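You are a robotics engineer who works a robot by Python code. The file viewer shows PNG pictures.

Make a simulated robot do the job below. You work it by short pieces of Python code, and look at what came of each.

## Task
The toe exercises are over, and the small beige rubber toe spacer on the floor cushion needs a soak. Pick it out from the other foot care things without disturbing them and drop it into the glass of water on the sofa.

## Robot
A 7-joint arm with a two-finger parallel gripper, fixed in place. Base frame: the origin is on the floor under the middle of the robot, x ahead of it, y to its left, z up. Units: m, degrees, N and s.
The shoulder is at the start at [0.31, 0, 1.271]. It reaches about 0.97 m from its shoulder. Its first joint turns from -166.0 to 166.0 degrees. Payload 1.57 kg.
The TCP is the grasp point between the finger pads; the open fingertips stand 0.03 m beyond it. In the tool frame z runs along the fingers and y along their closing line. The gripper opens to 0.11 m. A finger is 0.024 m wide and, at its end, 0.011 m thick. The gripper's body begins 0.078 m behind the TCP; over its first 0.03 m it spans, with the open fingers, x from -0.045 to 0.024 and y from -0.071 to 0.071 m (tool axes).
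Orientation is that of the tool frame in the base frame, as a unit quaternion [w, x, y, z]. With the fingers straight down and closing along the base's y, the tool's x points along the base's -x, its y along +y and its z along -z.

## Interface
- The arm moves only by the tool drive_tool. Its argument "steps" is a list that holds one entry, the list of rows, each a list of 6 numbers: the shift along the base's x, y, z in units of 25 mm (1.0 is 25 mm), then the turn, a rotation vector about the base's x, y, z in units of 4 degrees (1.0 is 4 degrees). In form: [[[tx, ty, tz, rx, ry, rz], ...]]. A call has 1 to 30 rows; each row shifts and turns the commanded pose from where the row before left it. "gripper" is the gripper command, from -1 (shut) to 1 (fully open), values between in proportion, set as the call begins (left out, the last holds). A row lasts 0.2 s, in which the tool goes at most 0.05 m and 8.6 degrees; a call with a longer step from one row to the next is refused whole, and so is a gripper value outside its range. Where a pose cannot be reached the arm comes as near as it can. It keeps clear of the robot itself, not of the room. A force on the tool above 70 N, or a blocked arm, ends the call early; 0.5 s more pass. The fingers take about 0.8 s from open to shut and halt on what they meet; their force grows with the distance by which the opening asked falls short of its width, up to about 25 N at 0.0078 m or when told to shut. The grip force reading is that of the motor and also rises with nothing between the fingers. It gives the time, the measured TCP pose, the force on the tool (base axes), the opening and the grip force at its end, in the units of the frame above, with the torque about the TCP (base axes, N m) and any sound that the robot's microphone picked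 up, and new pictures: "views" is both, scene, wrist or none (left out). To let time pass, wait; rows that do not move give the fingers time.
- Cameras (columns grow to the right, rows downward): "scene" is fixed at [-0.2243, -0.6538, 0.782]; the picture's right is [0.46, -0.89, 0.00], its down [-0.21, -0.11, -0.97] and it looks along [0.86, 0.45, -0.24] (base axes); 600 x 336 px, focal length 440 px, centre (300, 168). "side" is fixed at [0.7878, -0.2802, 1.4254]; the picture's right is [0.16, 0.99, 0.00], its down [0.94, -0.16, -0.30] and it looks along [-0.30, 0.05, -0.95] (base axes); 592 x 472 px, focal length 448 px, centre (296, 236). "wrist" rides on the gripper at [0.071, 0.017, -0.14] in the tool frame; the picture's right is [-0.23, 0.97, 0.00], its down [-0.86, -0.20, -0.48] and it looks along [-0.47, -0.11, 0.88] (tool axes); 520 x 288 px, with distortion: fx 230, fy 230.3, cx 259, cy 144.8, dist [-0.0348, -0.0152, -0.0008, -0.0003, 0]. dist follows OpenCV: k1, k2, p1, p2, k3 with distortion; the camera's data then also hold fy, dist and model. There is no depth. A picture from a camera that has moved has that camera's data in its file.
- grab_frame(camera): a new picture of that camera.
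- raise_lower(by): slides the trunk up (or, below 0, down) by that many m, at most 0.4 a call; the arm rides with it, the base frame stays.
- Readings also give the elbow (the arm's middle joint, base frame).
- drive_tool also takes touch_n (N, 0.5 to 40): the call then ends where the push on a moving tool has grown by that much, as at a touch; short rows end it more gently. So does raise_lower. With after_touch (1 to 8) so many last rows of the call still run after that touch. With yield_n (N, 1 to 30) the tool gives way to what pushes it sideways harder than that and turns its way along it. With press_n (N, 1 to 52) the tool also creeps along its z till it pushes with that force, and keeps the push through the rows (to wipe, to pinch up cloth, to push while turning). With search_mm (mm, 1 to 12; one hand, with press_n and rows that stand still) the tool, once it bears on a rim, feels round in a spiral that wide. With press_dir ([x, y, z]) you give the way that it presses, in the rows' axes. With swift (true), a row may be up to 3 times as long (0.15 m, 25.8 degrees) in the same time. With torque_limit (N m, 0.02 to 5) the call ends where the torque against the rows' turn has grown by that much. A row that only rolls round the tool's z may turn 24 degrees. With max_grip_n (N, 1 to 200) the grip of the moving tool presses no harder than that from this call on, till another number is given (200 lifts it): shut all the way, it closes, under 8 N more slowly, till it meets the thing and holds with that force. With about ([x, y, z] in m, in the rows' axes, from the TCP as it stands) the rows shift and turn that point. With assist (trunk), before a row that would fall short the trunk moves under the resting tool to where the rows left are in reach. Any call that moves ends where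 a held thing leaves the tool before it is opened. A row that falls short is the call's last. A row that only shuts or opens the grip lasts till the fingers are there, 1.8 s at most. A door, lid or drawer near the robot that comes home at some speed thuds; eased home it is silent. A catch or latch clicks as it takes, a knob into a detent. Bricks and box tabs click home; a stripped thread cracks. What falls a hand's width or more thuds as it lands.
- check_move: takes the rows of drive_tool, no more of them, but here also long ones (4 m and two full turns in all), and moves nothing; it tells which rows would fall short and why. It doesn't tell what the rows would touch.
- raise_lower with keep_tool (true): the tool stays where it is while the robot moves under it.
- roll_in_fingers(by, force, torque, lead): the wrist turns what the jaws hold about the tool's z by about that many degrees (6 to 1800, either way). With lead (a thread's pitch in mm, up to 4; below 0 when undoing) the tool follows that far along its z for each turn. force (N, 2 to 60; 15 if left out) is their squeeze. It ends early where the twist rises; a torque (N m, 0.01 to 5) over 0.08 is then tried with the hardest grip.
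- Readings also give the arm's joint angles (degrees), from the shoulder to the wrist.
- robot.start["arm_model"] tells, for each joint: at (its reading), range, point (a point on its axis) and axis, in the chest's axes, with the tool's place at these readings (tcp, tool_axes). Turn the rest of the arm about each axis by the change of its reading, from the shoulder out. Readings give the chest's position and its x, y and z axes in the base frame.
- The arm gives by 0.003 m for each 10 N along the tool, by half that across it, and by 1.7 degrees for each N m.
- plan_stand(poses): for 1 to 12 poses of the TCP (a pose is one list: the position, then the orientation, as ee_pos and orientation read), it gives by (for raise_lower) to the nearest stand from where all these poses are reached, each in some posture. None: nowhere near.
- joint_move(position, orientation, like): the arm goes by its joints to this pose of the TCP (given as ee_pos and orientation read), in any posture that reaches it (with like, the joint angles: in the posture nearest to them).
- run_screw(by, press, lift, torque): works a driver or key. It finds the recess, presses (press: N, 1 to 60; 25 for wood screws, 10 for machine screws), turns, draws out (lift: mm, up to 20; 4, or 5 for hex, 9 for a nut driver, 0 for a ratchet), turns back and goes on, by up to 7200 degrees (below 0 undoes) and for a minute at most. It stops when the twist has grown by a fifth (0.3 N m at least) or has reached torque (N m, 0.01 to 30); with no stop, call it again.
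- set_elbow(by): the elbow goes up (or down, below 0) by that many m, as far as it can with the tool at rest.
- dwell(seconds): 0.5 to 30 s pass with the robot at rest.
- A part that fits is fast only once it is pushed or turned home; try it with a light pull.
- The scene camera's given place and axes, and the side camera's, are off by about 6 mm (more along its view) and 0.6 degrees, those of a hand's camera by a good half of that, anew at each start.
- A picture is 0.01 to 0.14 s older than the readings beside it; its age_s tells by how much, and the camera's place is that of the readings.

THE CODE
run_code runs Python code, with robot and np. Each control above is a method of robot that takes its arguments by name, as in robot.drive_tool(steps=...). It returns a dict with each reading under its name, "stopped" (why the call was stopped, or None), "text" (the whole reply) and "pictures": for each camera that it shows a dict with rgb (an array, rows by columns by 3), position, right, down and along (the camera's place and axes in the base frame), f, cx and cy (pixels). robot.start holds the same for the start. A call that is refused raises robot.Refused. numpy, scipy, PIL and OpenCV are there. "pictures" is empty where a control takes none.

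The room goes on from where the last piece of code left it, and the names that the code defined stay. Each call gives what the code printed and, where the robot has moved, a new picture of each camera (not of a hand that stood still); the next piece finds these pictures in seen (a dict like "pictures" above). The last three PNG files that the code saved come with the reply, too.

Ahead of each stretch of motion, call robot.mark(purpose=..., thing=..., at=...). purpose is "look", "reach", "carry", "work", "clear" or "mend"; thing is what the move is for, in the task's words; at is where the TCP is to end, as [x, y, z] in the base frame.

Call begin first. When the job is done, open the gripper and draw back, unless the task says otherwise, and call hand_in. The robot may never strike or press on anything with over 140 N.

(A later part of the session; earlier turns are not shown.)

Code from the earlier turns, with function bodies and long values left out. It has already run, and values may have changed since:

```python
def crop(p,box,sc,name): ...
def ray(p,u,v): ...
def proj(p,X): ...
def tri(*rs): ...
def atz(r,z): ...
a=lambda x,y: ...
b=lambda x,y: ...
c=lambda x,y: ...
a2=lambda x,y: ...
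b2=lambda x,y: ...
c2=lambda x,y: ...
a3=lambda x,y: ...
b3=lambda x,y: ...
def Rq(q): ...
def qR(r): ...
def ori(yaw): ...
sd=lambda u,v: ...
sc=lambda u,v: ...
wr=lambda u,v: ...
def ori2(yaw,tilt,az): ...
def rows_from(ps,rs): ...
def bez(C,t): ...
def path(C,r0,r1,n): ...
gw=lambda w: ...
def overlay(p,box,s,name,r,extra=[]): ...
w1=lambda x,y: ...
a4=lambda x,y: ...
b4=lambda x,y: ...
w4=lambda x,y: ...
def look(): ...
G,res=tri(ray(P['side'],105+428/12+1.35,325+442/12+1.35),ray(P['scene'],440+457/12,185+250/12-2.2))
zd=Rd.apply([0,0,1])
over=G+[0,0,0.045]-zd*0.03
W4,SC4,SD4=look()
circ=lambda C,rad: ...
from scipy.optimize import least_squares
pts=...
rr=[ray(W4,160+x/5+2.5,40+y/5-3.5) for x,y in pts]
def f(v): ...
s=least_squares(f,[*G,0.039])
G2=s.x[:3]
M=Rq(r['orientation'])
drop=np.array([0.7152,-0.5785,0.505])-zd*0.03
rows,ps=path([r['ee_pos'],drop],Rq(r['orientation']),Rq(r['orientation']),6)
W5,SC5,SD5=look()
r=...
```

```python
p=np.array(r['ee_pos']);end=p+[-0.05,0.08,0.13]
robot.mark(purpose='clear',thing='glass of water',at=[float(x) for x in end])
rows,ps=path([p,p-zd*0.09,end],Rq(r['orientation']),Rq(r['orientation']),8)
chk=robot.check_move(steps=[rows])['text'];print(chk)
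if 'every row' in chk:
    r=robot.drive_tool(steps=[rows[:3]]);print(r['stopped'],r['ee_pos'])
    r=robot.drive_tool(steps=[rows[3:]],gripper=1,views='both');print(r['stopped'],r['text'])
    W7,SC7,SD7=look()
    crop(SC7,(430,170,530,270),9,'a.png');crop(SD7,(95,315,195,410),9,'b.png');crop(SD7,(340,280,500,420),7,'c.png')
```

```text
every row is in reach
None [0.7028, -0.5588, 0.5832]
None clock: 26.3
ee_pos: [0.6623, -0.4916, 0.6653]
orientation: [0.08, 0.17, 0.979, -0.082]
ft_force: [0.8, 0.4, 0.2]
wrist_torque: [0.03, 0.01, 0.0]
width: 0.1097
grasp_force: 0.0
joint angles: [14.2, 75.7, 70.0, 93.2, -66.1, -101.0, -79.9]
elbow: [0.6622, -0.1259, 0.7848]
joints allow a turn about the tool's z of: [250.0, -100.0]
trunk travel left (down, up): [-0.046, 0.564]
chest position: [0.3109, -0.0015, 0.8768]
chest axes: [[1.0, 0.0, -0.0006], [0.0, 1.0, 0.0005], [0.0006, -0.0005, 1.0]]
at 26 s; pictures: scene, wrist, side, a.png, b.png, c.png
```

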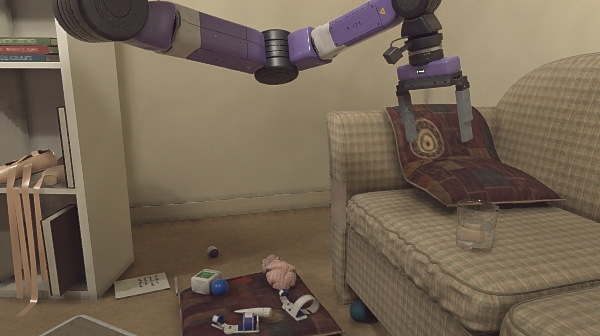

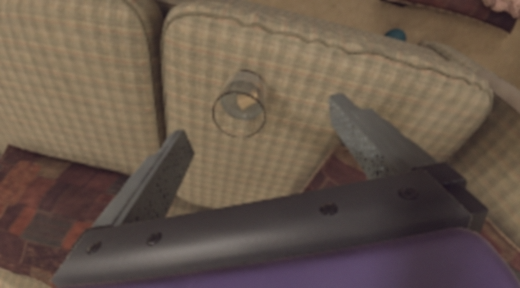

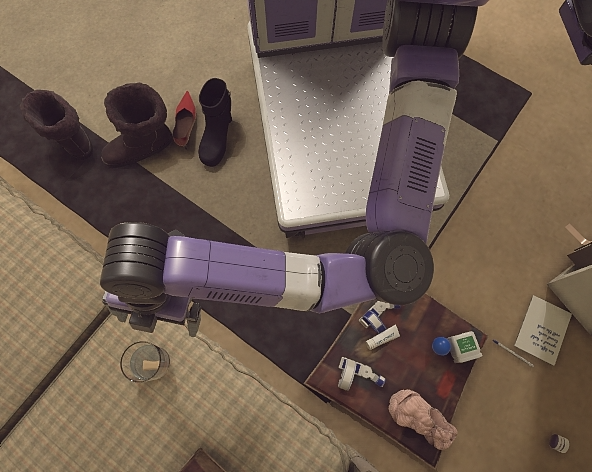

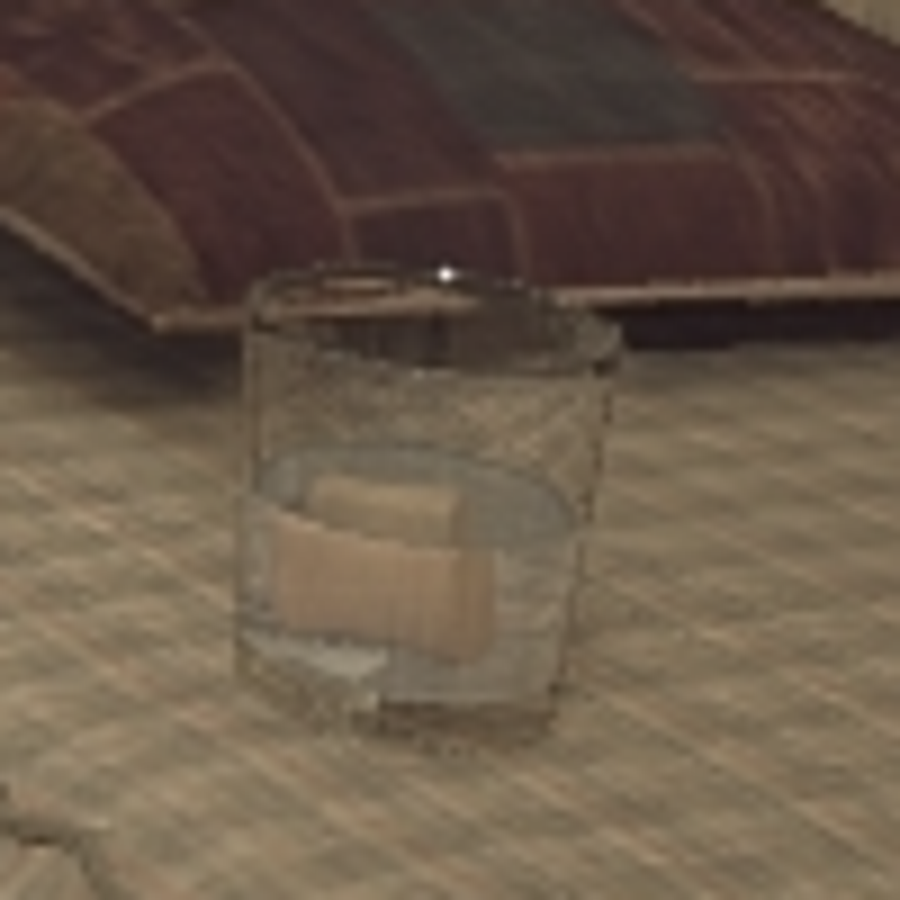

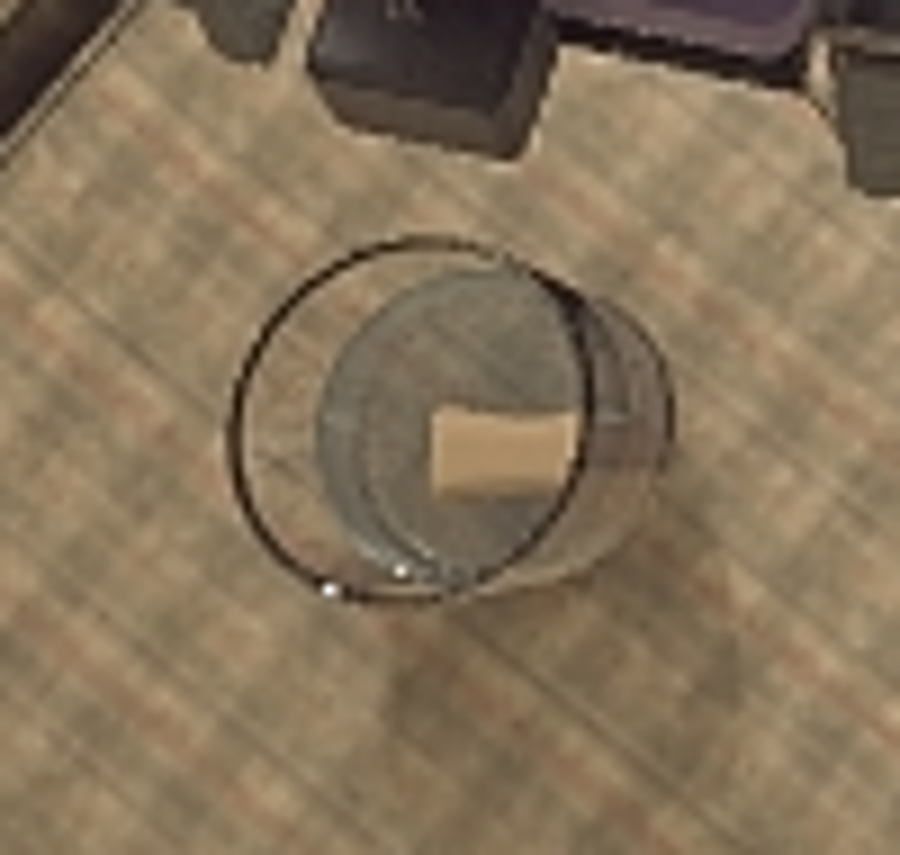

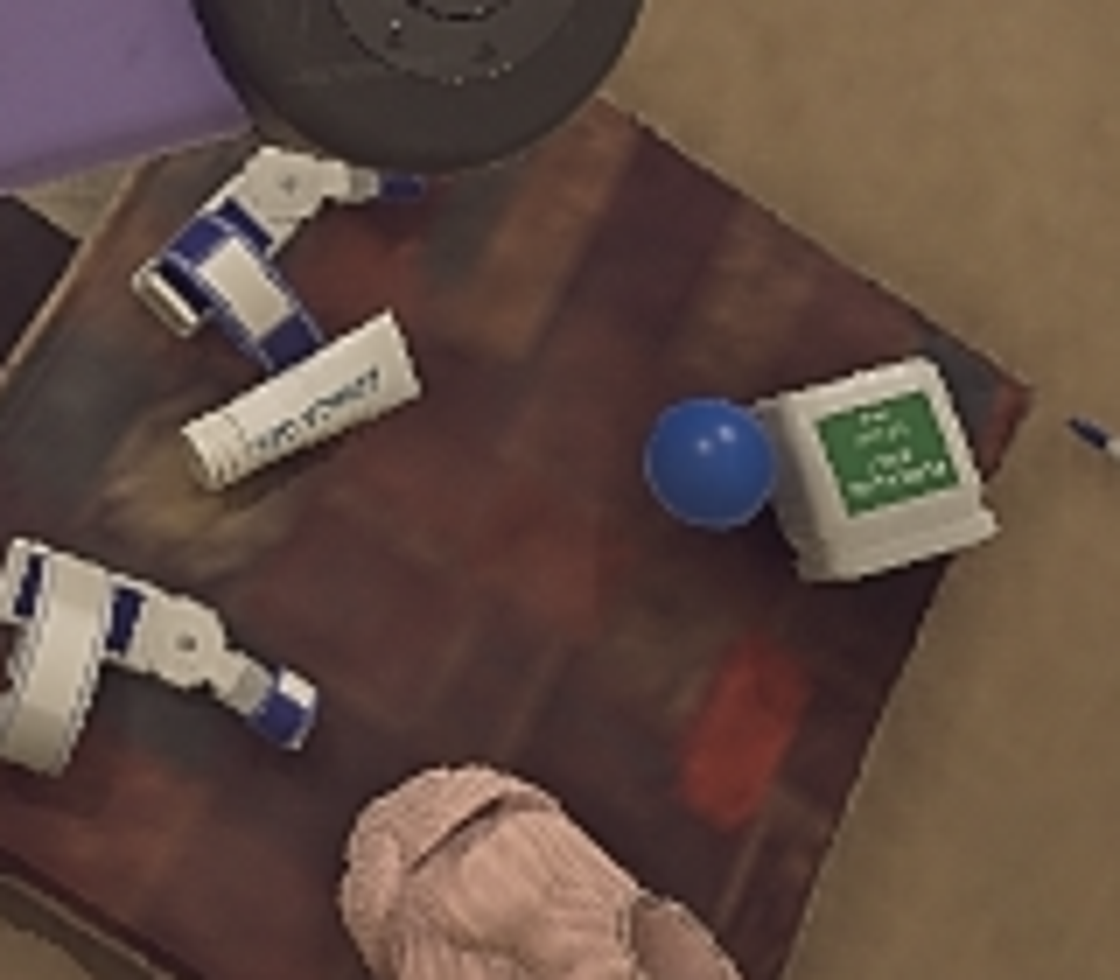

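Request:
hand_in()

```text
Handed in.
```

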